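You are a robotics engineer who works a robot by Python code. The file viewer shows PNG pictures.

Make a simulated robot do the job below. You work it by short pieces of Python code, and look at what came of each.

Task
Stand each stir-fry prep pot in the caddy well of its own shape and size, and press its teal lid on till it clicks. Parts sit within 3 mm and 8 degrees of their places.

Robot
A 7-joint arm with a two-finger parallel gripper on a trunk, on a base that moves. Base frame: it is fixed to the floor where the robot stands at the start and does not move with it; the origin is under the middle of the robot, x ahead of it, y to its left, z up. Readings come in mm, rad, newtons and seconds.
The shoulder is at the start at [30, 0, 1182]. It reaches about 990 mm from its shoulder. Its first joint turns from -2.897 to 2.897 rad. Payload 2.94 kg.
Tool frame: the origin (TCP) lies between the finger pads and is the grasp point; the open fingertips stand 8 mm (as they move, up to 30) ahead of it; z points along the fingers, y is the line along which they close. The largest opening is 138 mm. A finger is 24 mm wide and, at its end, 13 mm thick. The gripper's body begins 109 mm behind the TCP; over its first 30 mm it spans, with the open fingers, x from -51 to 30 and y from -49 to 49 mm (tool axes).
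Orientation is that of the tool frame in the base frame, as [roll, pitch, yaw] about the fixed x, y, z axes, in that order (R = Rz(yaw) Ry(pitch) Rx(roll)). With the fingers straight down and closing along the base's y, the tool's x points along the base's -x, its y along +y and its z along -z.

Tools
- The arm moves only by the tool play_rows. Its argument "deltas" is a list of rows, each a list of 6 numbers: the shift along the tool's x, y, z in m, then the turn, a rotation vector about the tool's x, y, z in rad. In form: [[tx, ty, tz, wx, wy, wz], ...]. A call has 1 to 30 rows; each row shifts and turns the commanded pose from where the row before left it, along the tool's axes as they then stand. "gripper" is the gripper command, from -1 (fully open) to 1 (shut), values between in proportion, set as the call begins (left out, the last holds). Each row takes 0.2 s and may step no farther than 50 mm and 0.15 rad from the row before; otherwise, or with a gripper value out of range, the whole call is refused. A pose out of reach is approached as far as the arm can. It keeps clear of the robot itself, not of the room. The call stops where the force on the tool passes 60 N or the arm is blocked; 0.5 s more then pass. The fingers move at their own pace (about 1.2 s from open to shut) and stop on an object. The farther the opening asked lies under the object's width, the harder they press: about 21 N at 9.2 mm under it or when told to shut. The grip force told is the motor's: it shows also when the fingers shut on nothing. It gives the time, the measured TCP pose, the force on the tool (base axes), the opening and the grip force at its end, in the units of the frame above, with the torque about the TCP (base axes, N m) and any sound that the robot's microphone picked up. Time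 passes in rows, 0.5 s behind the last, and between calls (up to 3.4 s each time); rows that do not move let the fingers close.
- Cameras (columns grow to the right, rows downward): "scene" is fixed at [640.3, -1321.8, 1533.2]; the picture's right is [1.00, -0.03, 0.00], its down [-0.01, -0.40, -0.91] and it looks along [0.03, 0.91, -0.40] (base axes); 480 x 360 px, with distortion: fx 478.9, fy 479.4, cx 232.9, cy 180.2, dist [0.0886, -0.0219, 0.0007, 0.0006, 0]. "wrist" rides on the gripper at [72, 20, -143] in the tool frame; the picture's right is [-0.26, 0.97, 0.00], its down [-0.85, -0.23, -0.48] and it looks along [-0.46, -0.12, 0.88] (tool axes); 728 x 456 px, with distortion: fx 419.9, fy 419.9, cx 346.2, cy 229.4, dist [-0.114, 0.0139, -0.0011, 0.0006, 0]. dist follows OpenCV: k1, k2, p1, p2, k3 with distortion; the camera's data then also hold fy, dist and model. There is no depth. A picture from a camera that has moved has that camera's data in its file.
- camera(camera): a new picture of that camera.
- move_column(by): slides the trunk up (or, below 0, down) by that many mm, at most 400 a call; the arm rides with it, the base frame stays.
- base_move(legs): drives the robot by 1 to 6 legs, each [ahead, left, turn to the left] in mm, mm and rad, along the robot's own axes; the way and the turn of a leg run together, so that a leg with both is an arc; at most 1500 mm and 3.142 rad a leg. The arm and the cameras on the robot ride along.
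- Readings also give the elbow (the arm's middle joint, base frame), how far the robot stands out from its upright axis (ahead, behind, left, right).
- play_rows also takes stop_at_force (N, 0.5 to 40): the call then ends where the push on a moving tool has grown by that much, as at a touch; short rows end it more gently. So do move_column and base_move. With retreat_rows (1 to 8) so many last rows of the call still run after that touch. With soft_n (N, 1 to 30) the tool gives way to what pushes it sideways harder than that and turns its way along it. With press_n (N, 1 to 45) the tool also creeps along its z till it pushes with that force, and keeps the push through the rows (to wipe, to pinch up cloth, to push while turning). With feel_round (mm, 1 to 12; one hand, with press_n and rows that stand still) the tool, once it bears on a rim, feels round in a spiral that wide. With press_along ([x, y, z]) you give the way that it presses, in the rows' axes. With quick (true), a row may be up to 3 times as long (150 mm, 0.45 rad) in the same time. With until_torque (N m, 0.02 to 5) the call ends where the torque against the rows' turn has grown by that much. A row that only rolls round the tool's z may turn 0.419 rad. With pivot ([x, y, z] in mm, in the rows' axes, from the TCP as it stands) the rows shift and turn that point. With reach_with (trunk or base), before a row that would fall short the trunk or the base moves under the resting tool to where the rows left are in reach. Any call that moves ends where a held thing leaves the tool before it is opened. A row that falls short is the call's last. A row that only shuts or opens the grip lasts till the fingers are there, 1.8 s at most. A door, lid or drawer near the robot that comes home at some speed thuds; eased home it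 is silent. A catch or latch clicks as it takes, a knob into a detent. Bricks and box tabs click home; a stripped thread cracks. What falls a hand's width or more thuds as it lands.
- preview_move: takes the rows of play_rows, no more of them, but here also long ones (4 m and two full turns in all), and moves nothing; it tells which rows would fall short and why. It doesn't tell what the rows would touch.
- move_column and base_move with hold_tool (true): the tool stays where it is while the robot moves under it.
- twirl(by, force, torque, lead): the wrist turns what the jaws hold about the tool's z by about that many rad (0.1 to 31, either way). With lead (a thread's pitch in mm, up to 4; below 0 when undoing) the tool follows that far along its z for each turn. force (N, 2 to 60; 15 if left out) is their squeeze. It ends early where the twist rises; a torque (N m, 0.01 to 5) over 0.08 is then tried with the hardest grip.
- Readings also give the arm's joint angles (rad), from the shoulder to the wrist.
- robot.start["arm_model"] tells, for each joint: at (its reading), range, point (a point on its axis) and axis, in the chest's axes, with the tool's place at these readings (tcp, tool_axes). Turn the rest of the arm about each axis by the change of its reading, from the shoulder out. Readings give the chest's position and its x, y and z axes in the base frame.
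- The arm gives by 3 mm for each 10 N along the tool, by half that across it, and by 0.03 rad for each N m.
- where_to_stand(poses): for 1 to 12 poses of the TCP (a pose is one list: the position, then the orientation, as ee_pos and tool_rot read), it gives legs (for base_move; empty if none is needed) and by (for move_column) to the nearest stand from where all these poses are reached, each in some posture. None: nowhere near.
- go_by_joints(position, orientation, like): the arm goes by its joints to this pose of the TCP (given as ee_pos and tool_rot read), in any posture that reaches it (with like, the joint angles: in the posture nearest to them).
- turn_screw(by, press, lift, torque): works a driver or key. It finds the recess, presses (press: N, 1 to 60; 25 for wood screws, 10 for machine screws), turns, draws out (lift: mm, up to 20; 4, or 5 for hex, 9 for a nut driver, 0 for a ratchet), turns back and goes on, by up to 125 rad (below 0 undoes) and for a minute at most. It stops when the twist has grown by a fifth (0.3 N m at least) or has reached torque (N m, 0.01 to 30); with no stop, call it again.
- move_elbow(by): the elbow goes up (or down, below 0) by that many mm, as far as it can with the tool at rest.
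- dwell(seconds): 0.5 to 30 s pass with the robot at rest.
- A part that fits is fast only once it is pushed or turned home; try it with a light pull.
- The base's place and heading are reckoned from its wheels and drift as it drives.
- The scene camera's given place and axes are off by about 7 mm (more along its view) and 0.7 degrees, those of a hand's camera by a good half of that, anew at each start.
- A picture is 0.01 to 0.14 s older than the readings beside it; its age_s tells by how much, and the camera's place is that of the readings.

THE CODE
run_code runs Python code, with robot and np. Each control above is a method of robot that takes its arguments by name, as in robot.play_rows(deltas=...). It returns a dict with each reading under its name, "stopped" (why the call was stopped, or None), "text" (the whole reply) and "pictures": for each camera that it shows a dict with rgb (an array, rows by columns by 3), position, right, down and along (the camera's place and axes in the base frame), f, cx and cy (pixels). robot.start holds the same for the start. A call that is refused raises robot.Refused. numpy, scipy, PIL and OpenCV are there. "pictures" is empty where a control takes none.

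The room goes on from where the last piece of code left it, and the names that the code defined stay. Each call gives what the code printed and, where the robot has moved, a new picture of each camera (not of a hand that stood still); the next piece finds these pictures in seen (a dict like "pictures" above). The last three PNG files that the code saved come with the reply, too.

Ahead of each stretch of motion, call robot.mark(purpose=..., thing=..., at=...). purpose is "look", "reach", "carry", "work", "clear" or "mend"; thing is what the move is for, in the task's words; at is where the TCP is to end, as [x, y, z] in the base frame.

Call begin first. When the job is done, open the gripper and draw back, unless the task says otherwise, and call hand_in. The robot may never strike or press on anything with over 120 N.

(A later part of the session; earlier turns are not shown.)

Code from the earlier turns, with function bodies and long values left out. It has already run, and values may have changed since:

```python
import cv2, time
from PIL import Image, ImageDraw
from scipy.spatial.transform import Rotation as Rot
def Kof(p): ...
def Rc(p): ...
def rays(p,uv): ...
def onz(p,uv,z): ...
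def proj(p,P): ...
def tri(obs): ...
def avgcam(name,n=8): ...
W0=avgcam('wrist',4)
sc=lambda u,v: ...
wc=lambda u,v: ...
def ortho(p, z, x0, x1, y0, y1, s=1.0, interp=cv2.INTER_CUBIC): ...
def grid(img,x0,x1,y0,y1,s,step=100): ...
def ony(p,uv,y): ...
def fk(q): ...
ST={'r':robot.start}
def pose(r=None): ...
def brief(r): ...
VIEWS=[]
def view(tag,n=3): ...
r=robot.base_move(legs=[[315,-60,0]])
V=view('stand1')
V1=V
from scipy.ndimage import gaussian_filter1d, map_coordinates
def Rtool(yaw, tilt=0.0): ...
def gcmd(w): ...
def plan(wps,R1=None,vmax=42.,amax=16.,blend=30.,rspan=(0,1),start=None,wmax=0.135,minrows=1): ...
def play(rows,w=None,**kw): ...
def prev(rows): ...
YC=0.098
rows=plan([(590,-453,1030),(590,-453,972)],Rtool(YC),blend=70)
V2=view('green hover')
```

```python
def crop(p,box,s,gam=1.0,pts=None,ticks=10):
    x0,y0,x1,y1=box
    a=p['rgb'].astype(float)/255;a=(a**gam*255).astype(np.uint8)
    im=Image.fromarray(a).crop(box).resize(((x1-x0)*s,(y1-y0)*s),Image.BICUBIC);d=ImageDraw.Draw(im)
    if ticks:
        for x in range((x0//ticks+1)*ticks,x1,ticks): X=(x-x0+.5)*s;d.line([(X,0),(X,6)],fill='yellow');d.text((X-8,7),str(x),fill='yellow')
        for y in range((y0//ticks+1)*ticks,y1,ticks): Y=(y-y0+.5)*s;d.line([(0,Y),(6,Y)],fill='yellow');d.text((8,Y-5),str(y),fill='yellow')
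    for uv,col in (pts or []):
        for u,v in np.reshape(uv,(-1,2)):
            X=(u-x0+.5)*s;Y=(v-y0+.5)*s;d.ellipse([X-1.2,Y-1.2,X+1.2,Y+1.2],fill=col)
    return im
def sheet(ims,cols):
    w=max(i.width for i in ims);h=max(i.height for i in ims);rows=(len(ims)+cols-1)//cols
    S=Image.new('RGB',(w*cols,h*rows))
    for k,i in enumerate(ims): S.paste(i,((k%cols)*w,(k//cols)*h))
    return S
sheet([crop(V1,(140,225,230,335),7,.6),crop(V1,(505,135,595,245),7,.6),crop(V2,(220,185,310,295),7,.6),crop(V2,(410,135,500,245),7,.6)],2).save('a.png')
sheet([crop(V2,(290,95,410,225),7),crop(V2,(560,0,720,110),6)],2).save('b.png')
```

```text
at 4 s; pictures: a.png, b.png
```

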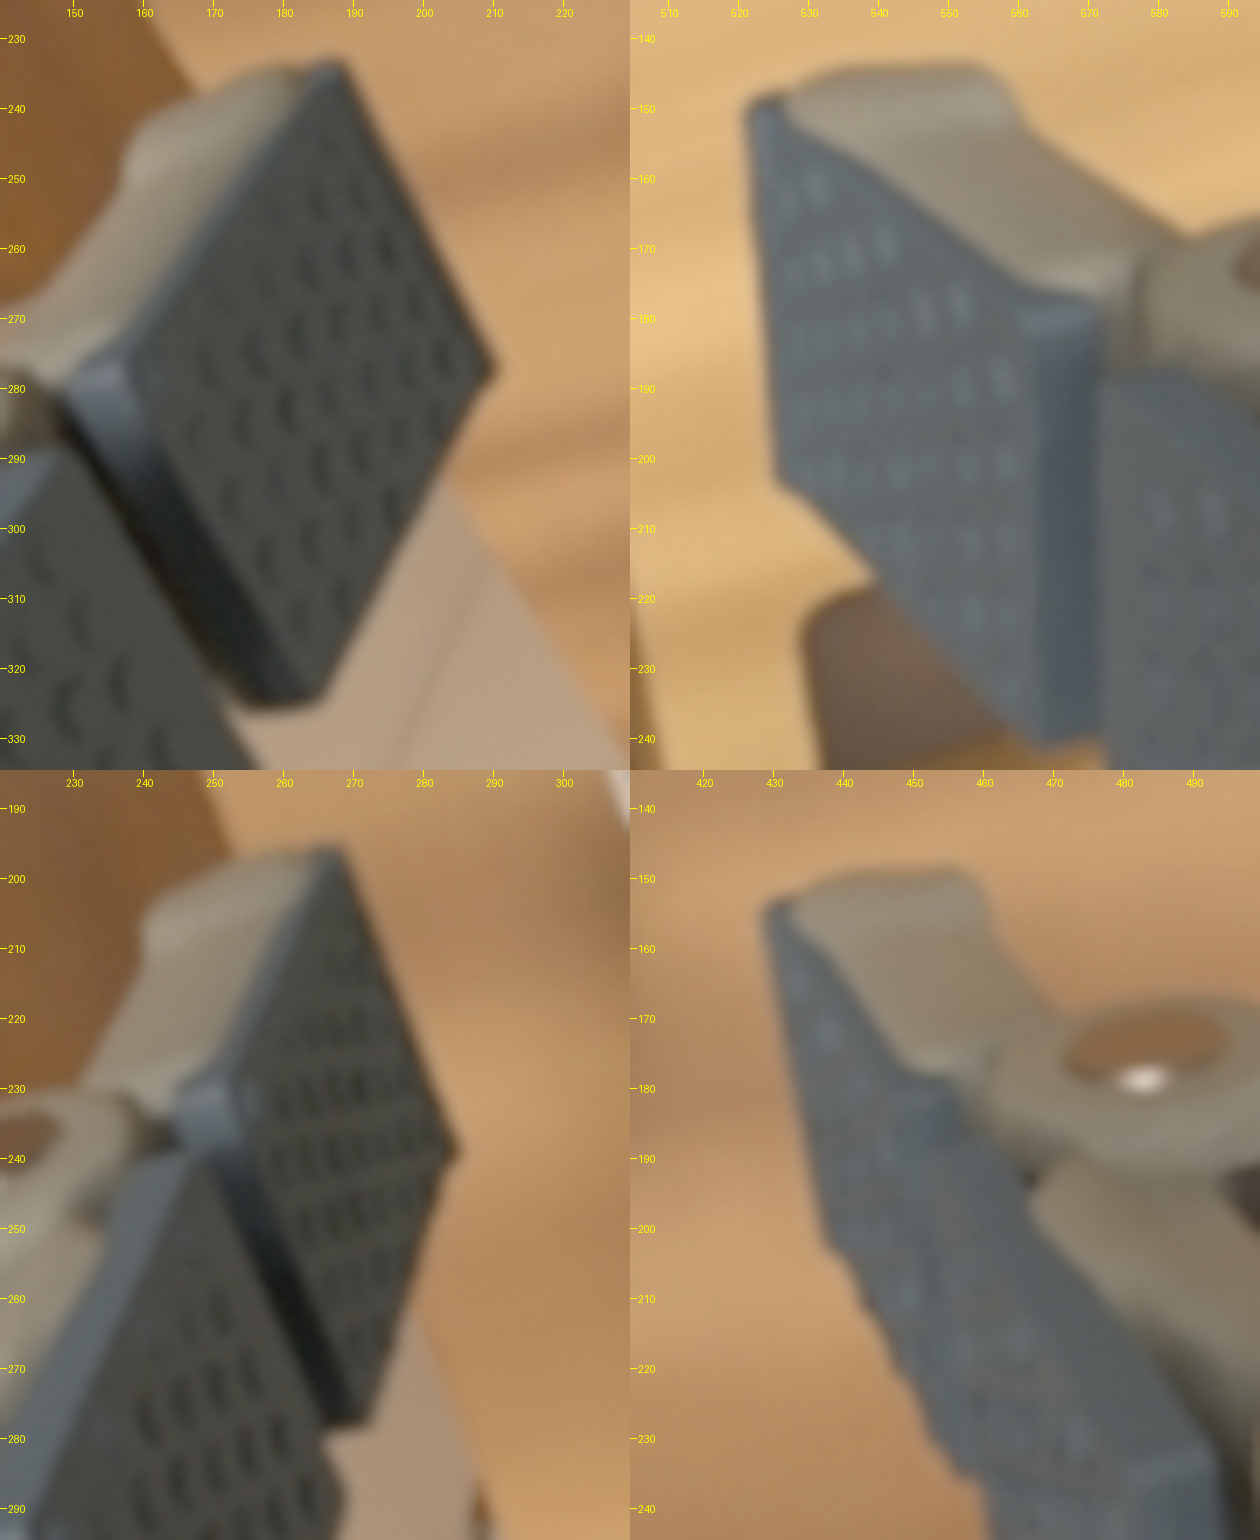

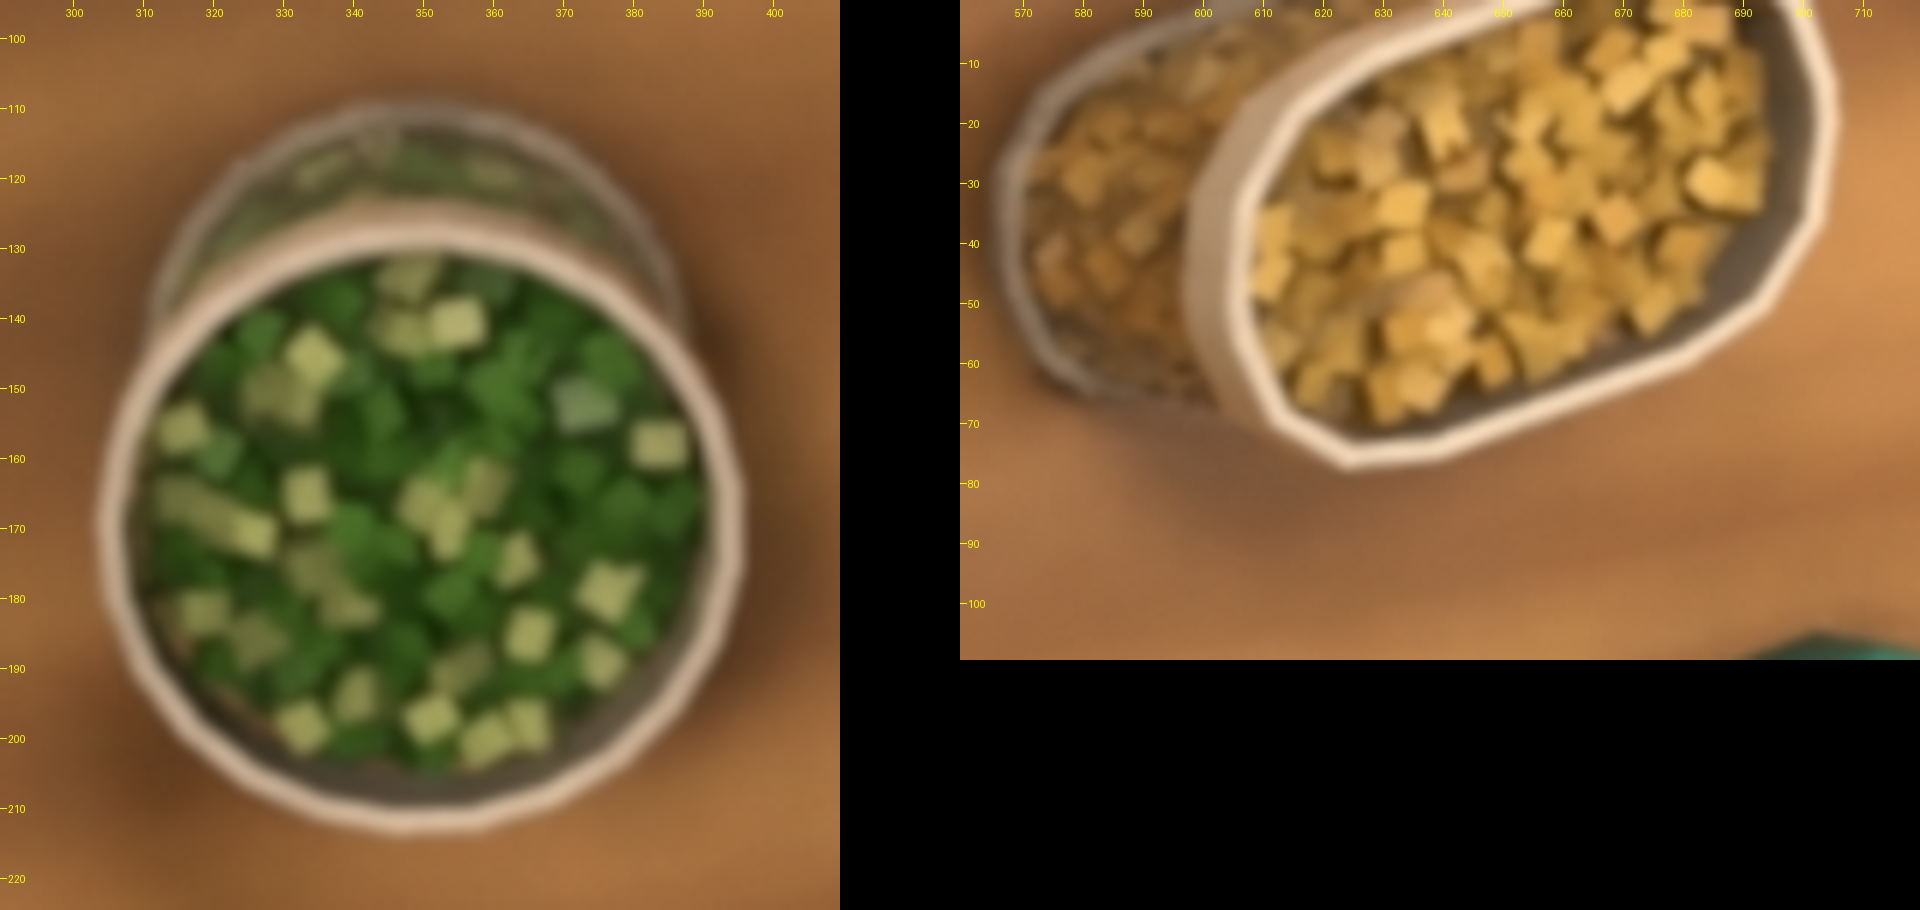

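```python
from scipy.optimize import least_squares
from scipy.ndimage import gaussian_filter
W0['tp'],W0['tR']=pose(robot.start);W0['tag']='start';W0['open']=138.;W0['stand']=0
CAL=np.zeros(6)   # correction of the wrist camera, in tool axes: shift mm, turn rad
def cam(v,cal=None,dv=None):
    cal=CAL if cal is None else cal
    q={k:v[k] for k in ('f','fy','cx','cy','dist','rgb')}
    R=Rot.from_rotvec(v['tR']@cal[3:]).as_matrix()@Rc(v);p=np.array(v['position'],float)+v['tR']@cal[:3]
    if dv is not None: p=p+dv[:3];R=Rot.from_rotvec(dv[3:]).as_matrix()@R
    q['position']=p;q['right'],q['down'],q['along']=R.T
    return q
def rcof(o): return o['b'] if o['sh'] in 'ro' else o['rc']
def contour(o,step=1.5):
    a,b,rc=o['a'],o['b'],rcof(o);P=[];N=[]
    for k,(sx,sy) in enumerate([(1,1),(-1,1),(-1,-1),(1,-1)]):
        c=np.array([sx*(a-rc),sy*(b-rc)]);m=max(2,int(rc*np.pi/2/step))
        for t in (k+(np.arange(m)+.5)/m)*np.pi/2:
            n=np.array([np.cos(t),np.sin(t)]);P.append(c+rc*n);N.append(n)
        n=np.array([np.cos((k+1)*np.pi/2),np.sin((k+1)*np.pi/2)]);s2=[(-1,1),(-1,-1),(1,-1),(1,1)][k];c2=np.array([s2[0]*(a-rc),s2[1]*(b-rc)])
        m=int(np.linalg.norm(c2-c)/step)
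        for t in (np.arange(m)+.5)/max(m,1): P.append(c+(c2-c)*t+rc*n);N.append(n)
    c,s=np.cos(o['yaw']),np.sin(o['yaw']);M=np.array([[c,-s],[s,c]])
    return np.array(P)@M.T+[o['x'],o['y']],np.array(N)@M.T
def sdf(o,X):
    c,s=np.cos(o['yaw']),np.sin(o['yaw']);d=X[:,:2]-[o['x'],o['y']];rc=rcof(o)
    q=np.c_[abs(d[:,0]*c+d[:,1]*s)-(o['a']-rc),abs(-d[:,0]*s+d[:,1]*c)-(o['b']-rc)]
    return np.linalg.norm(np.maximum(q,0),axis=1)+np.minimum(q.max(1),0)-rc
def detect(c,o,rng=4.,mask=None):
    """edge points of o in camera c: uv, and dz (height of the edge under o's top)"""
    P,N=contour(o);img=c['rgb'].astype(float);H,W=img.shape[:2];C=c['position']
    dz=np.zeros(len(P));ok=np.ones(len(P),bool)
    toc=C[:2]-P;fac=(N*toc).sum(1)/(C[2]-o['z'])
    if o['k']=='lid': dz=np.where(fac>0,o['h'],0.)
    dist=np.linalg.norm(C-[o['x'],o['y'],o['z']]);px=dist/c['f']
    ds=px/4;m=3.5*px;t=np.arange(-rng-m,rng+m,ds)
    Q=P[:,None]+N[:,None]*t[None,:,None];Z=np.repeat((o['z']-dz)[:,None],len(t),1)
    X=np.c_[Q.reshape(-1,2),Z.ravel()]
    if (((X-C)@Rc(c))[:,2]<0.55*dist).any(): return np.zeros((0,2)),np.zeros(0)
    uv=proj(c,X).reshape(len(P),len(t),2)
    ok&=(uv[...,0].min(1)>1)&(uv[...,0].max(1)<W-2)&(uv[...,1].min(1)>1)&(uv[...,1].max(1)<H-2)
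    pr=np.stack([map_coordinates(img[...,k],[uv[...,1],uv[...,0]],order=1,mode='nearest') for k in range(3)],-1)
    if o['k']=='pot':
        f=pr[...,2];sc_=-gaussian_filter1d(f,max(3.,0.5/ds),axis=1,order=2)*max(3.,0.5/ds)**2
    elif o['k']=='lid': sc_=-gaussian_filter1d(pr[...,1]-pr[...,0],3,axis=1,order=1)*4
    else: sc_=gaussian_filter1d(pr[...,0]+pr[...,1],3,axis=1,order=1)*4
    k=14;out=[];dd=[]
    for i in np.where(ok)[0]:
        j=k+np.argmax(sc_[i,k:-k])
        if j<=k or j>=len(t)-k-1: continue
        a,b,e=sc_[i,j-1:j+2];jj=j+.5*(a-e)/(a-2*b+e);ins=pr[i,j-12];ou=pr[i,j+12];mid=pr[i,j]
        if o['k']=='pot': g=b>4 and mid[2]>95 and mid[0]>140
        elif o['k']=='lid': g=b>8 and ins[1]-ins[0]>8 and ou[0]-ou[2]>25
        else: g=b>10 and ou[0]>125 and ou[0]-ou[2]>60 and ins[0]<ou[0]*.8 and ins[0]>ins[2]+5
        u=[np.interp(jj,np.arange(len(t)),uv[i,:,0]),np.interp(jj,np.arange(len(t)),uv[i,:,1])]
        if g and (mask is None or not mask[int(u[1]),int(u[0])]): out.append(u);dd.append(dz[i]>0)
    return np.array(out).reshape(-1,2),np.array(dd,float)
def nrays(c,uv):
    n=cv2.undistortPointsIter(np.asarray(uv,float).reshape(-1,1,2),Kof(c),np.asarray(c['dist'],float),None,None,(3,50,1e-9)).reshape(-1,2)
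    return np.c_[n,np.ones(len(n))]
def resid(c,o,n,low):
    d=n@np.array([c['right'],c['down'],c['along']]);z=o['z']-low*o.get('h',0)
    s=(z-c['position'][2])/d[:,2]
    return sdf(o,c['position']+d*s[:,None])/(s/c['f'])
def setp(o,keys,x):
    o=dict(o)
    for k,v in zip(keys,x):
        if k=='s': o['a']=o['b']=v
        else: o[k]=v
    return o
def getp(o,keys): return np.array([o['a'] if k=='s' else o[k] for k in keys],float)
def skeys(o,z=False,size=True):
    k=['x','y']+(['yaw'] if o['sh']!='r' else [])
    if size: k+=['a','b'] if o['sh']=='o' else ['s']
    return k+(['z'] if z else [])
def fit1(c,o,keys=None,rngs=(6,3,1.5),mask=None):
    keys=keys or skeys(o);uv=np.zeros((0,2));rms=9
    for rg in rngs:
        uv,low=detect(c,o,rg,mask)
        if len(uv)<15: return dict(o,n=len(uv),rms=9),uv
        n=nrays(c,uv)
        s=least_squares(lambda x:resid(c,setp(o,keys,x),n,low),getp(o,keys),loss='cauchy',f_scale=.7 if rg<4 else 1.5,x_scale=[.03 if k=='yaw' else 1 for k in keys])
        o=setp(o,keys,s.x);rms=1.48*np.median(abs(s.fun))
    return dict(o,n=len(uv),rms=rms),uv
def fo(o): return 'x %.2f y %.2f z %.2f yaw %.1f a %.2f b %.2f n %d rms %.2f'%(o['x'],o['y'],o['z'],np.degrees(o['yaw']),o['a'],o['b'],o.get('n',0),o.get('rms',0))
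def O(k,sh,x,y,z,yaw,a,b=None,rc=5.,h=10.): return dict(k=k,sh=sh,x=float(x),y=float(y),z=float(z),yaw=np.radians(yaw),a=float(a),b=float(b or a),rc=rc,h=h)
OB={'p_rM':O('pot','r',589.8,-453.2,912,0,22.5),'p_oS':O('pot','o',545.6,-303.3,912,105,25.5,16),
'p_rL':O('pot','r',837,-440,912,0,27),'p_rS':O('pot','r',1015,-427,912,0,18),'p_sM':O('pot','s',843,-200,912,-22,22.5),'p_sL':O('pot','s',1011,-144,912,-12,27),
'l_oL':O('lid','o',630,-249,881,118,41,30),'l_rL':O('lid','r',733,-395.5,881,0,30),'l_rM':O('lid','r',935,-404,881,0,25),'l_rS':O('lid','r',994,-61,881,0,20),'l_sL':O('lid','s',945,-249,881,45,30),'l_sM':O('lid','s',535,-155,881,8,25),
'w_sL':O('well','s',634,-97.8,899,5.6,28),'w_rL':O('well','r',625.3,-2.6,899,0,28),'w_rS':O('well','r',704.8,5.4,899,0,19)}
def overlay(v,names,s=2,cal=None):
    c=cam(v,cal);pts=[]
    for k in names:
        P,_=contour(OB[k]);X=np.c_[P,np.full(len(P),OB[k]['z'])]
        if ((X-c['position'])@Rc(c))[:,2].min()>30: pts.append((proj(c,X),'red'))
    return crop(v,(0,0,728,456),s,pts=pts,ticks=50)
for k in OB:
    OB[k],uv=fit1(cam(V1),OB[k]);print(k,fo(OB[k]))
for k in ('p_rM','p_oS','l_oL','l_rL'):
    print('V2',k,fo(fit1(cam(V2),OB[k])[0]))
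for k in ('p_rM','p_oS','l_oL','l_rL','l_sM','w_sL','w_rL','w_rS'):
    print('W0',k,fo(fit1(cam(W0),OB[k])[0]))
overlay(V1,OB).save('a.png')
def toolcam(v,cal=None):
    c=cam(v,cal);q=dict(c);q['position']=CAMP+(CAL if cal is None else cal)[:3]
    q['right'],q['down'],q['along']=(Rot.from_rotvec((CAL if cal is None else cal)[3:]).as_matrix()@CAMR).T;return q
def updcam():
    global CAMP,CAMR
    vs=[W0]+VIEWS
    CAMP=np.mean([v['tR'].T@(v['position']-v['tp']) for v in vs],0);CAMR=Rot.from_matrix([v['tR'].T@Rc(v) for v in vs]).mean().as_matrix()
updcam()
TIPS={138.:[(188.6,232.3),(211,277),(520.6,148.3),(525.2,203.5)],71.8:[(268.4,195),(285.6,239),(428,153),(437.6,203)]}
for w,uv in TIPS.items():
    tc=toolcam(V1);print(w,[ony(tc,u,s*w/2)[0].round(1).tolist() for u,s in zip(uv,(-1,-1,1,1))])
```

```text
p_rM x 590.25 y -455.66 z 912.00 yaw 0.0 a 22.10 b 22.10 n 90 rms 0.07
p_oS x 546.03 y -304.29 z 912.00 yaw 102.8 a 25.19 b 15.52 n 88 rms 0.17
p_rL x 838.05 y -440.37 z 912.00 yaw 0.0 a 26.76 b 26.76 n 112 rms 0.14
p_rS x 1015.10 y -426.70 z 912.00 yaw 0.0 a 17.79 b 17.79 n 40 rms 0.18
p_sM x 843.93 y -207.95 z 912.00 yaw -22.2 a 22.38 b 22.38 n 112 rms 0.21
p_sL x 1011.11 y -143.47 z 912.00 yaw -10.3 a 27.21 b 27.21 n 131 rms 0.18
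l_oL x 631.64 y -250.69 z 881.00 yaw 118.8 a 40.92 b 26.50 n 146 rms 0.22
l_rL x 735.21 y -397.90 z 881.00 yaw 0.0 a 29.26 b 29.26 n 120 rms 0.29
l_rM x 935.64 y -404.76 z 881.00 yaw 0.0 a 24.64 b 24.64 n 95 rms 0.15
l_rS x 995.72 y -60.74 z 881.00 yaw 0.0 a 20.32 b 20.32 n 83 rms 0.19
l_sL x 946.87 y -249.08 z 881.00 yaw 48.7 a 29.44 b 29.44 n 137 rms 0.19
l_sM x 536.00 y -157.02 z 881.00 yaw 9.5 a 24.68 b 24.68 n 53 rms 0.22
w_sL x 634.89 y -98.11 z 899.00 yaw 5.1 a 28.60 b 28.60 n 144 rms 0.32
w_rL x 626.14 y -3.17 z 899.00 yaw 0.0 a 28.44 b 28.44 n 116 rms 0.24
w_rS x 705.20 y 4.60 z 899.00 yaw 0.0 a 19.55 b 19.55 n 80 rms 0.15
V2 p_rM x 589.26 y -452.16 z 912.00 yaw 0.0 a 22.39 b 22.39 n 92 rms 0.15
V2 p_oS x 544.43 y -298.78 z 912.00 yaw 102.5 a 25.44 b 15.62 n 64 rms 0.34
V2 l_oL x 630.34 y -245.93 z 881.00 yaw 119.3 a 41.38 b 26.99 n 111 rms 0.18
V2 l_rL x 734.84 y -393.97 z 881.00 yaw 0.0 a 30.01 b 30.01 n 98 rms 0.19
W0 p_rM x 593.06 y -454.99 z 912.00 yaw 0.0 a 22.17 b 22.17 n 92 rms 0.15
W0 p_oS x 548.28 y -304.08 z 912.00 yaw 103.0 a 25.14 b 15.55 n 88 rms 0.14
W0 l_oL x 632.80 y -250.26 z 881.00 yaw 120.3 a 40.10 b 26.16 n 143 rms 0.25
W0 l_rL x 737.02 y -396.35 z 881.00 yaw 0.0 a 29.05 b 29.05 n 120 rms 0.22
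W0 l_sM x 535.78 y -156.48 z 881.00 yaw 9.7 a 25.02 b 25.02 n 108 rms 0.39
W0 w_sL x 634.61 y -97.48 z 899.00 yaw 5.6 a 28.16 b 28.16 n 140 rms 0.34
W0 w_rL x 625.89 y -2.59 z 899.00 yaw 0.0 a 28.27 b 28.27 n 113 rms 0.25
W0 w_rS x 704.95 y 5.15 z 899.00 yaw 0.0 a 19.23 b 19.23 n 78 rms 0.21
138.0 [[9.6, -69.0, 13.5], [-14.4, -69.0, 13.2], [13.5, 69.0, 5.1], [-9.6, 69.0, 4.8]]
71.8 [[9.1, -35.9, 34.2], [-15.1, -35.9, 34.4], [18.0, 35.9, 11.6], [-3.4, 35.9, 10.8]]
at 4 s; pictures: a.png
```

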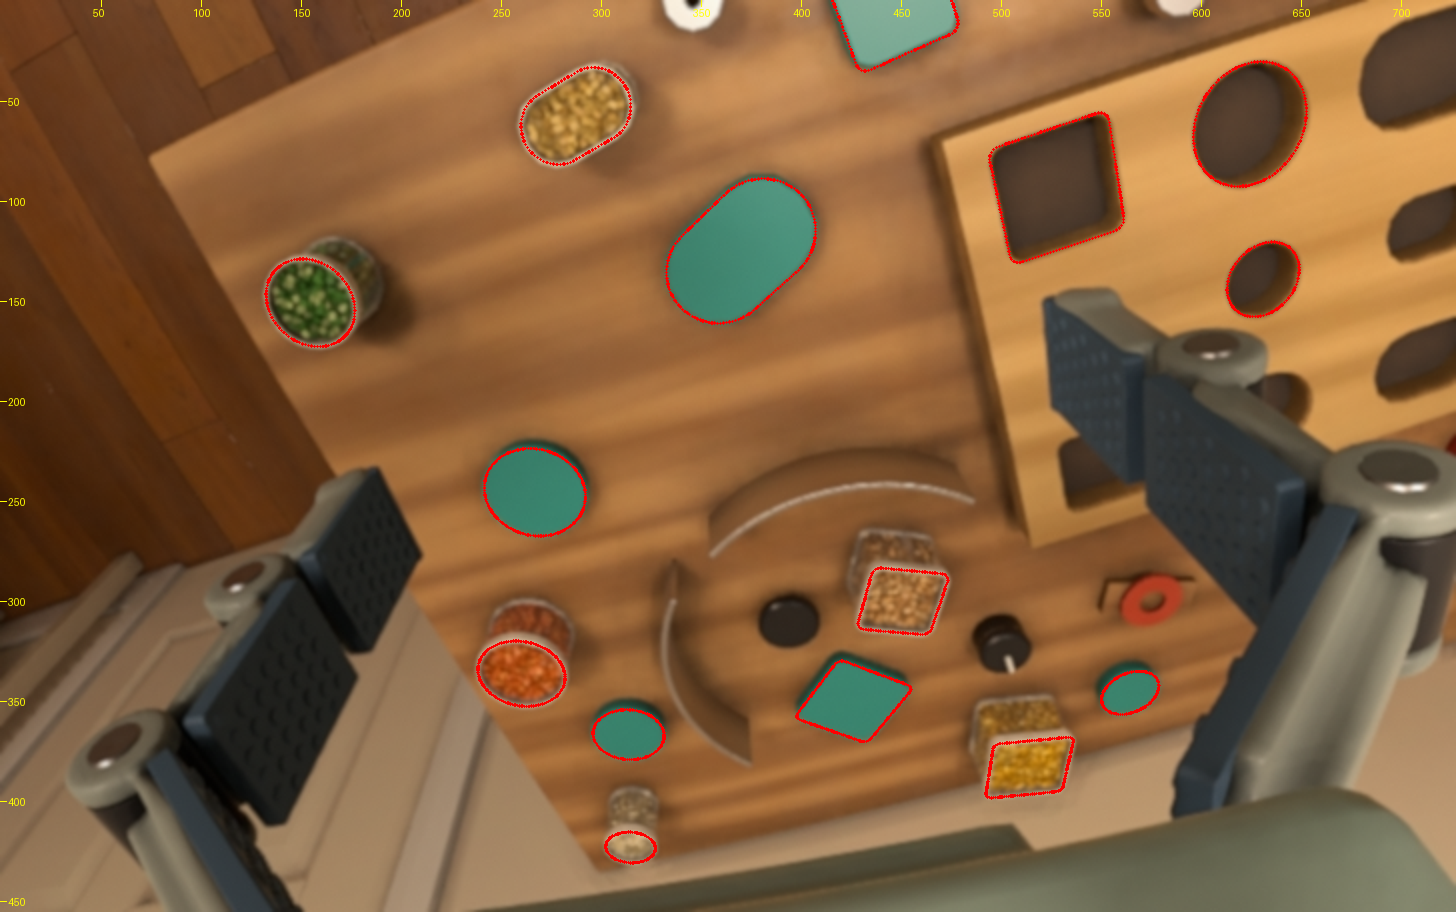

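```python
OBS=[]   # (view, name, rays, low)
def addobs(v,names,verbose=True,mask=None,minn=30,rngs=(6,3,1.5)):
    global OBS
    for k in names:
        o,uv=fit1(cam(v),OB[k],mask=mask,rngs=rngs)
        if o['n']>=minn and o['rms']<.6:
            uv,low=detect(cam(v),o,1.5,mask);OBS=[x for x in OBS if not(x[0] is v and x[1]==k)]
            st=max(1,len(uv)//60);OBS.append((v,k,nrays(v,uv[::st]),low[::st]))
        if verbose: print(v['tag'],k,fo(o),'' if o['n']>=minn and o['rms']<.6 else 'REJ')
addobs(V1,list(OB),False);addobs(V2,['p_rM','p_oS','l_oL','l_rL'],False);addobs(W0,['p_rM','p_oS','l_oL','l_rL','l_sM','w_sL','w_rL','w_rS'],False)
G={'zp':912.,'zl':881.,'zw':899.,'h':10.}
ETIP={138.:8.,71.8:24.}
def bundle(usetips=True,sv=(.4,.0007),verbose=True,commit=True):
    global CAL
    updcam()
    names=sorted({k for _,k,_,_ in OBS});vs=[]
    for v,_,_,_ in OBS:
        if not any(v is u for u in vs): vs.append(v)
    vi={id(v):i for i,v in enumerate(vs)};gk=list(G);ws=list(TIPS)
    keys={k:skeys(OB[k],z=OB[k].get('freez',False)) for k in names}
    x0=np.r_[CAL,[G[k] for k in gk],[ETIP.get(w,25) for w in ws],np.zeros(6*len(vs))];i0=6+len(gk);i1=i0+len(ws);off={}
    for k in names: off[k]=len(x0);x0=np.r_[x0,getp(OB[k],keys[k])]
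    def obj(x,k):
        o=setp(OB[k],keys[k],x[off[k]:off[k]+len(keys[k])]);g=dict(zip(gk,x[6:i0]))
        if not o.get('freez'): o['z']=g[o.get('zk') or {'pot':'zp','lid':'zl','well':'zw'}[o['k']]]
        o['h']=g['h'];return o
    def fun(x):
        cs=[cam(v,x[:6],x[i1+6*i:i1+6*i+6]) for i,v in enumerate(vs)];r=[]
        for v,k,n,low in OBS:
            e=resid(cs[vi[id(v)]],obj(x,k),n,low)/.3;r.append(np.sign(e)*np.sqrt(2*np.log1p(e*e/2))*.4)
        r.append(x[:3]/3);r.append(x[3:6]/.007)
        r.append([(x[6+j]-G[k])/20 for j,k in enumerate(gk)])
        for i,v in enumerate(vs):
            f=5 if v['stand']==0 else 1
            r.append(x[i1+6*i:i1+6*i+6]/np.array([sv[0]*f,sv[0]*f,sv[0],sv[1],sv[1],sv[1]*f]))
        tc=toolcam(V1,x[:6])
        for j,w in enumerate(ws):
            e=x[i0+j];X=[(11.8,-w/2,e),(-11.8,-w/2,e),(11.8,w/2,e),(-11.8,w/2,e)]
            r.append((proj(tc,X)-TIPS[w]).ravel()/(1. if usetips else 1e3))
            r.append([(e-8)/.7 if w>137 else (e-25)/20])
        return np.concatenate(r)
    s=least_squares(fun,x0,x_scale='jac',max_nfev=25);x=s.x
    sd=np.sqrt(np.diag(np.linalg.pinv(s.jac.T@s.jac)))
    if verbose:
        print('cost',s.cost,'CAL',x[:3],x[3:6]*1000,'sd',sd[:3],sd[3:6]*1000);print(dict(zip(gk,x[6:i0].round(2))),sd[6:i0],'tips',dict(zip(ws,x[i0:i1].round(1))))
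        for i,v in enumerate(vs): print('  ',v['tag'],x[i1+6*i:i1+6*i+3],x[i1+6*i+3:i1+6*i+6]*1000)
    if commit:
        CAL=x[:6].copy();G.update(zip(gk,x[6:i0]));ETIP.update(zip(ws,x[i0:i1]))
        for k in names: OB[k]=obj(x,k)
    return x
bundle(False,commit=False);bundle(True)
for k in OB: print(k,fo(OB[k]))
tc=toolcam(V1)
for w in TIPS:
    e=ETIP[w];print((proj(tc,[(11.8,-w/2,e),(-11.8,-w/2,e),(11.8,w/2,e),(-11.8,w/2,e)])-TIPS[w]).round(1).tolist())
print(fo(fit1(cam(V2),OB['p_rM'])[0]))
```

```text
cost 115.96693681625756 CAL [ 0.86 -1.16  0.25] [0.11 1.29 5.37] sd [2.9  2.92 2.9 ] [1.21 1.48 3.  ]
{'zp': np.float64(917.56), 'zl': np.float64(885.6), 'zw': np.float64(903.32), 'h': np.float64(9.67)} [2.98 3.01 3.04 0.24] tips {138.0: np.float64(8.0), 71.8: np.float64(25.0)}
   stand1 [-0.33  0.09 -0.29] [-0.08  0.52  0.44]
   green hover [ 0.22 -0.16  0.  ] [-0.1  -0.18 -0.36]
   start [2.7  1.64 0.28] [ 0.19 -0.34 -3.47]
cost 117.72849250720893 CAL [ 0.25 -1.46 -1.95] [0.36 1.62 3.65] sd [0.33 0.31 0.81] [1.14 1.4  2.04]
{'zp': np.float64(919.76), 'zl': np.float64(887.76), 'zw': np.float64(905.46), 'h': np.float64(9.65)} [1.06 1.14 1.2  0.24] tips {138.0: np.float64(8.1), 71.8: np.float64(27.0)}
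   stand1 [-0.41  0.13 -0.34] [-0.04  0.62  0.41]
   green hover [ 0.31 -0.18  0.03] [-0.08 -0.21 -0.4 ]
   start [2.51 1.22 0.3 ] [ 0.19 -0.38 -3.62]
p_rM x 586.98 y -453.90 z 919.76 yaw 0.0 a 21.74 b 21.74 n 90 rms 0.07
p_oS x 543.96 y -304.89 z 919.76 yaw 102.6 a 24.71 b 15.27 n 88 rms 0.17
p_rL x 830.32 y -439.39 z 919.76 yaw 0.0 a 26.26 b 26.26 n 112 rms 0.14
p_rS x 1003.78 y -426.33 z 919.76 yaw 0.0 a 17.45 b 17.45 n 40 rms 0.18
p_sM x 836.74 y -211.11 z 919.76 yaw -22.4 a 21.97 b 21.97 n 112 rms 0.21
p_sL x 1000.63 y -148.42 z 919.76 yaw -10.5 a 26.66 b 26.66 n 131 rms 0.18
l_oL x 628.52 y -252.56 z 887.76 yaw 119.0 a 40.33 b 26.37 n 146 rms 0.22
l_rL x 730.13 y -397.67 z 887.76 yaw 0.0 a 29.24 b 29.24 n 120 rms 0.29
l_rM x 927.44 y -405.18 z 887.76 yaw 0.0 a 24.34 b 24.34 n 95 rms 0.15
l_rS x 987.43 y -66.58 z 887.76 yaw 0.0 a 20.09 b 20.09 n 83 rms 0.19
l_sL x 938.94 y -251.86 z 887.76 yaw 48.5 a 29.08 b 29.08 n 137 rms 0.19
l_sM x 533.90 y -159.41 z 887.76 yaw 9.3 a 24.85 b 24.85 n 53 rms 0.22
w_sL x 632.23 y -101.88 z 905.46 yaw 4.8 a 28.13 b 28.13 n 144 rms 0.32
w_rL x 624.02 y -8.09 z 905.46 yaw 0.0 a 28.03 b 28.03 n 116 rms 0.24
w_rS x 702.02 y -0.92 z 905.46 yaw 0.0 a 19.20 b 19.20 n 80 rms 0.15
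[[-0.4, 0.2], [0.1, 0.2], [0.3, 0.0], [0.2, -0.9]]
[[0.2, -0.1], [0.4, 0.3], [-0.2, 0.8], [-0.5, -0.5]]
x 586.62 y -453.68 z 919.76 yaw 0.0 a 21.72 b 21.72 n 88 rms 0.15
at 4 s; pictures: none, as the robot has not moved
```

```python
def etip(w): return 30-(77-np.sqrt(77**2-(w/2-15)**2))
def tpose(v):
    # best guess of the tool pose at a view: mean of the arm's reading and the camera's
    R=Rot.from_matrix([v['tR'],Rc(v)@CAMR.T]).mean().as_matrix()
    return (v['tp']+np.array(v['position'])-R@CAMP)/2,R
Z6=[0.]*6
tgt=np.array([586.7,-453.7,G['zp']-14+etip(45)])
robot.mark(purpose='reach',thing='medium round prep pot (green)',at=tgt.tolist())
play(plan([tgt],Rtool(YC),vmax=20,amax=10,start=tpose(V2)))
play([Z6],w=33)
V3=view('green held')
print(V3['tR'].T@(V3['position']-V3['tp']))
o,uv=fit1(cam(V3),OB['p_rM'],keys=['x','y','z']);print(fo(o))
crop(V3,(230,110,480,310),5,pts=[(uv,'red')]).save('a.png')
```

```text
t 5.7 pos [585.6, -455.0, 937.3] rot [-3.142, 0.006, -3.038] F [0.4, -0.6, -0.8] M [0.0, -0.01, -0.02] open 71.8 ff 0.1 q [0.672, 0.616, -0.438, 1.922, 0.403, 0.689, -1.459] STOP None
   >> joints allow a turn about the tool's z of: [5.061, -2.793]
t 6.4 pos [585.7, -454.9, 937.3] rot [-3.142, 0.006, -3.038] F [-0.6, -0.2, 0.0] M [0.01, -0.03, -0.01] open 44.7 ff 20.8 q [0.672, 0.616, -0.438, 1.922, 0.403, 0.689, -1.459] STOP None
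   >> mean force: [0.24, -0.31, -0.11]
   >> joints allow a turn about the tool's z of: [5.061, -2.793]
[  71.79   19.78 -142.93]
x 588.37 y -454.25 z 920.86 yaw 0.0 a 21.74 b 21.74 n 65 rms 0.20
at 6 s; pictures: scene, wrist, a.png
```

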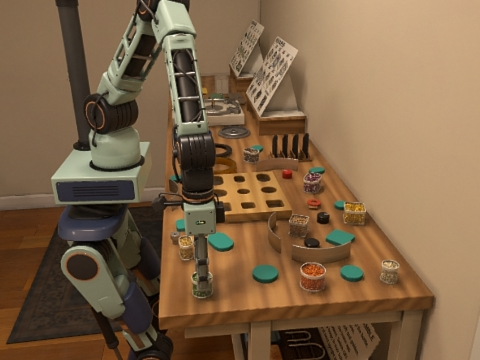

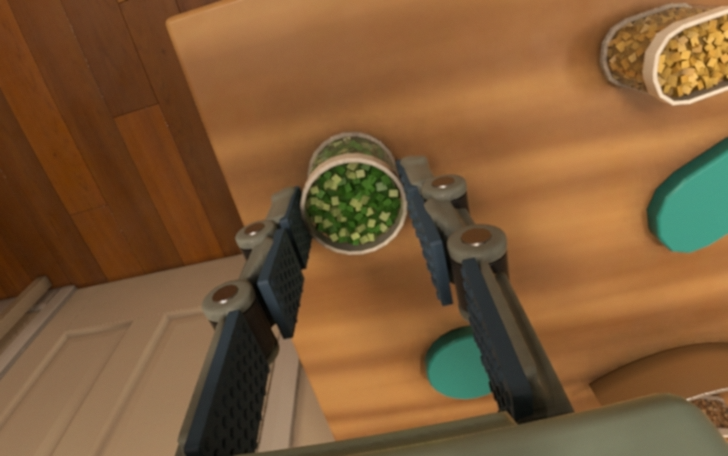

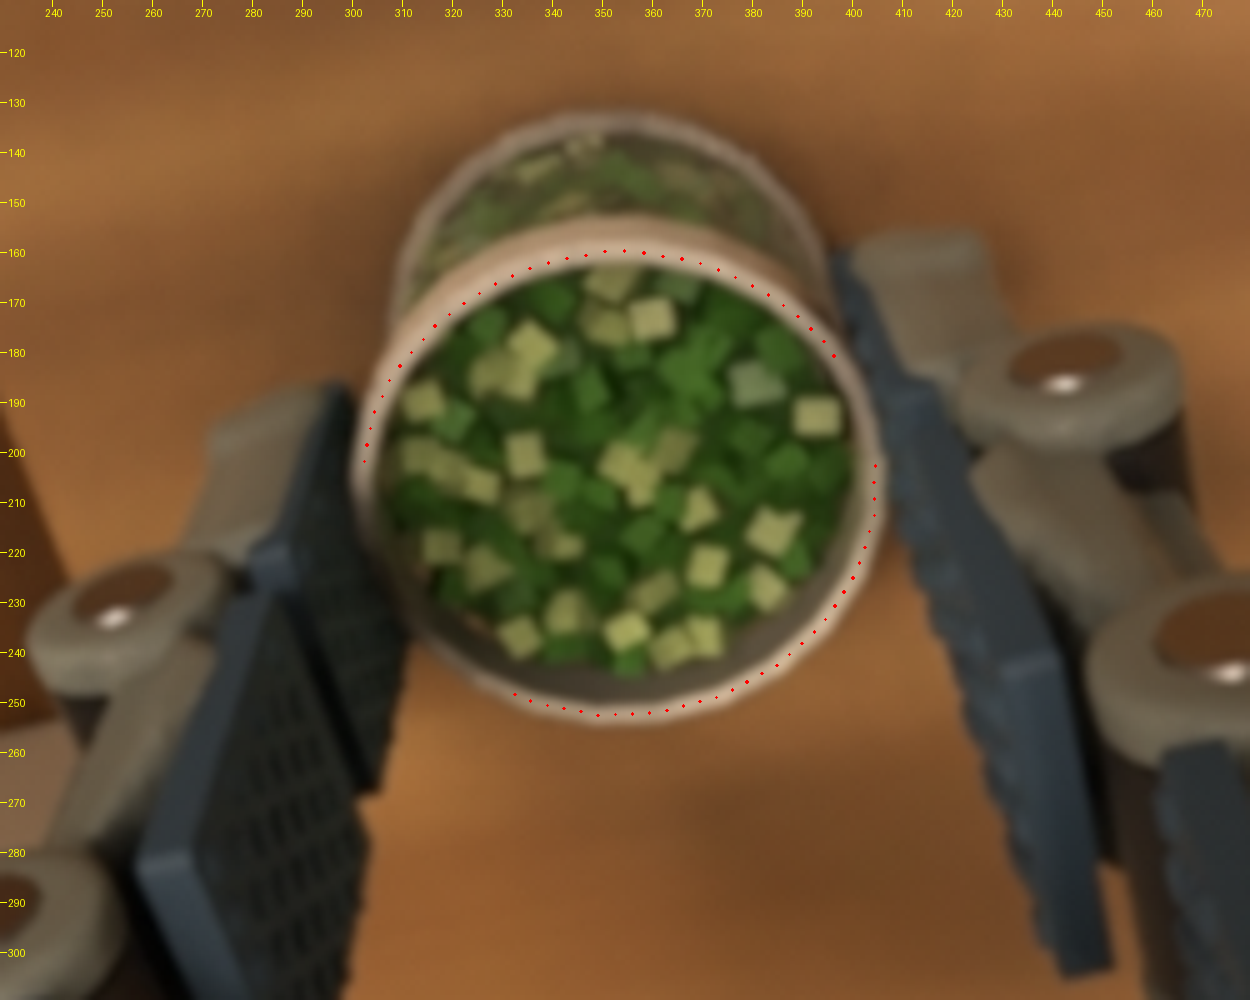

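```python
for v in [W0]+VIEWS:
    print(v['tag'],v['tp'],v['position'],v['tR'].T@(v['position']-v['tp']),Rot.from_matrix(v['tR'].T@Rc(v)@CAMR.T).as_rotvec()*1000)
for k in ('p_oS','l_oL','l_rL'):
    print(k,fo(OB[k]));print('  V2',fo(fit1(cam(V2),OB[k],keys=skeys(OB[k],size=False))[0]));print('  V3',fo(fit1(cam(V3),OB[k],keys=skeys(OB[k],size=False))[0]))
print(fo(fit1(cam(V3),OB['p_rM'],keys=['x','y'])[0]))
print('in tool',fo(fit1(dict(toolcam(V3),rgb=V3['rgb']),OB['p_rM'],keys=['x','y'])[0]) if 0 else '')
for i in range(3):
    p=robot.camera(camera='wrist')['pictures']['wrist'];print(p['position'],p['along'],p['right'])
print(seen['wrist']['position'],ST['r']['pictures']['wrist']['position'] if ST['r']['pictures'] else None)
print(ST['r']['text'])
r=ST['r']
p,R,_=fk(r['joint angles']);print(np.array(r['chest position'])+np.array(r['chest axes']).T@p)
```

```text
start [ 282.3 -204.2 1151.8] [ 207.8 -185.3 1293.4] [  74.53   18.72 -141.61] [ 0.62  0.79 -0.05]
stand1 [ 595.9 -264.2 1152.1] [ 521.9 -244.9 1294.7] [  74.05   19.05 -142.61] [ 0.  -0.  -0.1]
green hover [ 591.1 -452.8  970.2] [ 515.2 -441.2 1112.8] [  75.07   18.65 -142.29] [-0.63 -0.78  0.15]
green held [ 585.7 -454.9  937.3] [ 511.4 -442.8 1079.8] [  71.79   19.78 -142.93] [0.95 2.15 3.83]
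p_oS x 543.96 y -304.89 z 919.76 yaw 102.6 a 24.71 b 15.27 n 88 rms 0.17
  V2 x 543.57 y -304.66 z 919.76 yaw 102.6 a 24.71 b 15.27 n 59 rms 0.36
  V3 x 545.90 y -304.08 z 919.76 yaw 102.6 a 24.71 b 15.27 n 51 rms 0.31
l_oL x 628.52 y -252.56 z 887.76 yaw 119.0 a 40.33 b 26.37 n 146 rms 0.22
  V2 x 628.05 y -252.39 z 887.76 yaw 119.2 a 40.33 b 26.37 n 107 rms 0.28
  V3 x 630.87 y -252.22 z 887.76 yaw 119.7 a 40.33 b 26.37 n 78 rms 0.52
l_rL x 730.13 y -397.67 z 887.76 yaw 0.0 a 29.24 b 29.24 n 120 rms 0.29
  V2 x 729.61 y -397.40 z 887.76 yaw 0.0 a 29.24 b 29.24 n 96 rms 0.26
  V3 x 732.62 y -398.41 z 887.76 yaw 0.0 a 29.24 b 29.24 n 69 rms 0.53
x 588.86 y -454.22 z 919.76 yaw 0.0 a 21.74 b 21.74 n 65 rms 0.35
in tool 
[ 511.4 -442.8 1079.8] [ 0.47 -0.08 -0.88] [0.16 0.99 0.  ]
[ 511.4 -442.8 1079.8] [ 0.47 -0.08 -0.88] [0.16 0.99 0.  ]
[ 511.4 -442.8 1079.8] [ 0.47 -0.08 -0.88] [0.16 0.99 0.  ]
[ 511.4 -442.8 1079.8] None
clock: 6.4
ee_pos: [585.7, -454.9, 937.3]
tool_rot: [-3.142, 0.006, -3.038]
contact_force: [-0.6, -0.2, 0.0]
mean force: [0.24, -0.31, -0.11]
moment: [0.01, -0.03, -0.01]
opening: 44.7
finger_force: 20.8
joint angles: [0.672, 0.616, -0.438, 1.922, 0.403, 0.689, -1.459]
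elbow: [516.7, -214.9, 1459.3]
joints allow a turn about the tool's z of: [5.061, -2.793]
trunk travel left (down, up): [-402.0, 51.0]
robot x, y, heading: [312.1, -58.6, -0.003]
stands out: [324.0, 283.0, 283.0, 445.0]
chest position: [314.1, -60.0, 1182.3]
chest axes: [[1.0, -0.0018, 0.0], [0.0018, 1.0, 0.0], [0.0, 0.0, 1.0]]
[ 585.22 -454.59  936.04]
at 6 s; pictures: none, as the robot has not moved
```

```python
CAMP0=CAMP.copy();CAMR0=CAMR.copy()
def updcam(): pass
WEE=1.0
def vpose(v):
    Rcam=Rc(v)@CAMR0.T;pc=np.array(v['position'])-Rcam@CAMP0
    R=Rot.from_matrix([v['tR'],Rcam]).mean(weights=[WEE+1e-9,1-WEE+1e-9]).as_matrix()
    return WEE*v['tp']+(1-WEE)*pc,R
def cam(v,cal=None,dv=None):
    cal=CAL if cal is None else cal
    q={k:v[k] for k in ('f','fy','cx','cy','dist','rgb')}
    if v.get('wee')!=WEE: v['vp']=vpose(v);v['wee']=WEE
    tp,tR=v['vp']
    if dv is not None: tp=tp+dv[:3];tR=Rot.from_rotvec(dv[3:]).as_matrix()@tR
    q['position']=tp+tR@(CAMP0+cal[:3]);q['right'],q['down'],q['along']=(tR@Rot.from_rotvec(cal[3:]).as_matrix()@CAMR0).T
    q['tp'],q['tR']=tp,tR
    return q
def toolcam(v,cal=None):
    cal=CAL if cal is None else cal
    q={k:v[k] for k in ('f','fy','cx','cy','dist','rgb')};q['position']=CAMP0+cal[:3]
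    q['right'],q['down'],q['along']=(Rot.from_rotvec(cal[3:]).as_matrix()@CAMR0).T;return q
addobs(V3,['p_oS','l_oL','l_rL'])
TIPS[44.7]=[(298.5,185.3),(313.5,230),(395.5,159.5),(407,208)];ETIP[44.7]=29.7
del TIPS[44.7],ETIP[44.7]
for WEE in (0.,.5,1.):
    print('WEE',WEE);bundle(True,sv=(.7,.0015),commit=False)
```

```text
green held p_oS x 543.35 y -307.25 z 919.76 yaw 102.7 a 22.81 b 15.26 n 50 rms 0.33 
green held l_oL x 627.38 y -251.96 z 887.76 yaw 119.1 a 41.30 b 26.71 n 77 rms 0.36 
green held l_rL x 729.94 y -397.76 z 887.76 yaw 0.0 a 29.90 b 29.90 n 70 rms 0.30 
WEE 0.0
cost 134.09620678063254 CAL [ 0.25 -1.32 -1.96] [1.76 1.68 2.34] sd [0.37 0.37 0.81] [1.46 1.75 2.33]
{'zp': np.float64(920.54), 'zl': np.float64(888.57), 'zw': np.float64(906.32), 'h': np.float64(10.08)} [1.17 1.26 1.31 0.21] tips {138.0: np.float64(8.1), 71.8: np.float64(26.9)}
   stand1 [-0.2   0.18 -0.42] [-0.39  0.23  0.1 ]
   green hover [ 0.82 -0.31  0.73] [-0.23  0.12 -1.23]
   start [3.52 0.67 0.25] [ 0.39 -0.41 -4.9 ]
   green held [-0.77  0.1  -0.56] [0.18 0.17 1.36]
WEE 0.5
cost 131.97767982509137 CAL [ 0.08 -1.29 -2.02] [1.81 2.74 2.59] sd [0.37 0.37 0.81] [1.46 1.76 2.33]
{'zp': np.float64(920.28), 'zl': np.float64(888.24), 'zw': np.float64(905.94), 'h': np.float64(10.04)} [1.17 1.26 1.32 0.21] tips {138.0: np.float64(8.1), 71.8: np.float64(27.0)}
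   stand1 [-0.24  0.21 -0.29] [-0.32  0.19  0.54]
   green hover [ 0.17 -0.52  0.66] [ 0.1  -0.41 -0.79]
   start [2.94 0.46 0.09] [ 0.1  -0.32 -4.37]
   green held [-0.05  0.29 -0.47] [0.09 0.74 0.38]
WEE 1.0
cost 133.48852392499938 CAL [-0.09 -1.26 -2.08] [1.86 3.8  2.85] sd [0.37 0.37 0.81] [1.47 1.76 2.33]
{'zp': np.float64(920.02), 'zl': np.float64(887.9), 'zw': np.float64(905.56), 'h': np.float64(10.0)} [1.17 1.26 1.32 0.21] tips {138.0: np.float64(8.1), 71.8: np.float64(27.0)}
   stand1 [-0.28  0.24 -0.16] [-0.25  0.15  0.99]
   green hover [-0.48 -0.74  0.6 ] [ 0.43 -0.95 -0.35]
   start [ 2.35  0.25 -0.06] [-0.19 -0.24 -3.82]
   green held [ 0.67  0.48 -0.38] [ 0.    1.32 -0.61]
at 6 s; pictures: none, as the robot has not moved
```

```python
WEE=.5;bundle(True,sv=(.5,.001),verbose=False)
YC=0.088
def cadxy(i,j):
    ex=np.array([np.cos(YC),np.sin(YC)]);ey=np.array([-ex[1],ex[0]])
    return np.array([OB['w_rS']['x'],OB['w_rS']['y']])+78.3*i*ex+94.2*j*ey
for k,(i,j),sh,a,b in [('w_rM',(1,0),'r',23.6,None),('w_sS',(0,-1),'s',19.2,None),('w_sM',(1,-1),'s',23.6,None),('w_oL',(-1,1),'o',39,25),('w_oS',(0,1),'o',26.5,17),('w_oM',(1,1),'o',33,21)]:
    OB[k]=O('well',sh,*cadxy(i,j),G['zw'],np.degrees(YC)+(90 if sh=='o' else 0),a,b)
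ST['cmd']=(np.array([586.15,-454.15,937.3]),Rot.from_euler('xyz',[np.pi,0.004,-3.038]).as_matrix())
def go(wps,R1=None,w=None,play_kw={},check=True,**kw):
    rows=plan(wps,R1,start=ST['cmd'],**kw)
    if check:
        t=robot.preview_move(deltas=rows[:30])['text']
        if 'every row is in reach' not in t: print('NOT RUN:',t);return None
    r=play(rows,w,**play_kw)
    tgt=(np.array(wps[-1],float),ST['cmd'][1] if R1 is None else R1);p,R=pose()
    print('   err',p-tgt[0],Rot.from_matrix(R@tgt[1].T).as_rotvec()*1000,len(rows),'rows')
    ST['cmd']=(p,R) if r['stopped'] else tgt
    return r
def inhand(v,o,keys=None):
    """fit the held thing in the tool frame (flipped so that z is up); gives its top's middle and long axis in tool axes"""
    c=cam(v);f,uv=fit1(c,o,keys=keys or skeys(o,z=True,size=False))
    return f,c['tR'].T@(np.array([f['x'],f['y'],f['z']])-c['tp']),uv
f,ph,_=inhand(V3,OB['p_rM']);print(fo(f),ph)
HELD=dict(name='p_rM',p=ph)
w=OB['w_rM'];tgt=np.array([w['x'],w['y'],G['zw']+35+42+ph[2]])
robot.mark(purpose='carry',thing='medium round prep pot (green) to its caddy well',at=[w['x'],w['y'],945])
go([(587,-454,1030),(tgt[0],tgt[1],1030),tgt],Rtool(YC),blend=60)
V4=view('green over well')
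overlay(V4,[k for k in OB if k!='p_rM']).save('a.png')
```

```text
x 587.20 y -454.62 z 920.64 yaw 0.0 a 21.73 b 21.73 n 65 rms 0.19 [-0.25 -0.15 16.97]
t 10.4 pos [779.5, 5.3, 997.3] rot [-3.14, -0.002, -3.055] F [-0.3, 0.0, -1.0] M [-0.05, 0.0, -0.01] open 44.7 ff 20.3 q [-0.368, 0.415, -0.262, 1.977, 0.15, 0.768, -0.066] STOP None
   >> joints allow a turn about the tool's z of: [3.84, -4.014]
   err [ 0.26  0.2  -2.59] [-1.76  1.85 -1.41] 17 rows
at 10 s; pictures: scene, wrist, a.png
```

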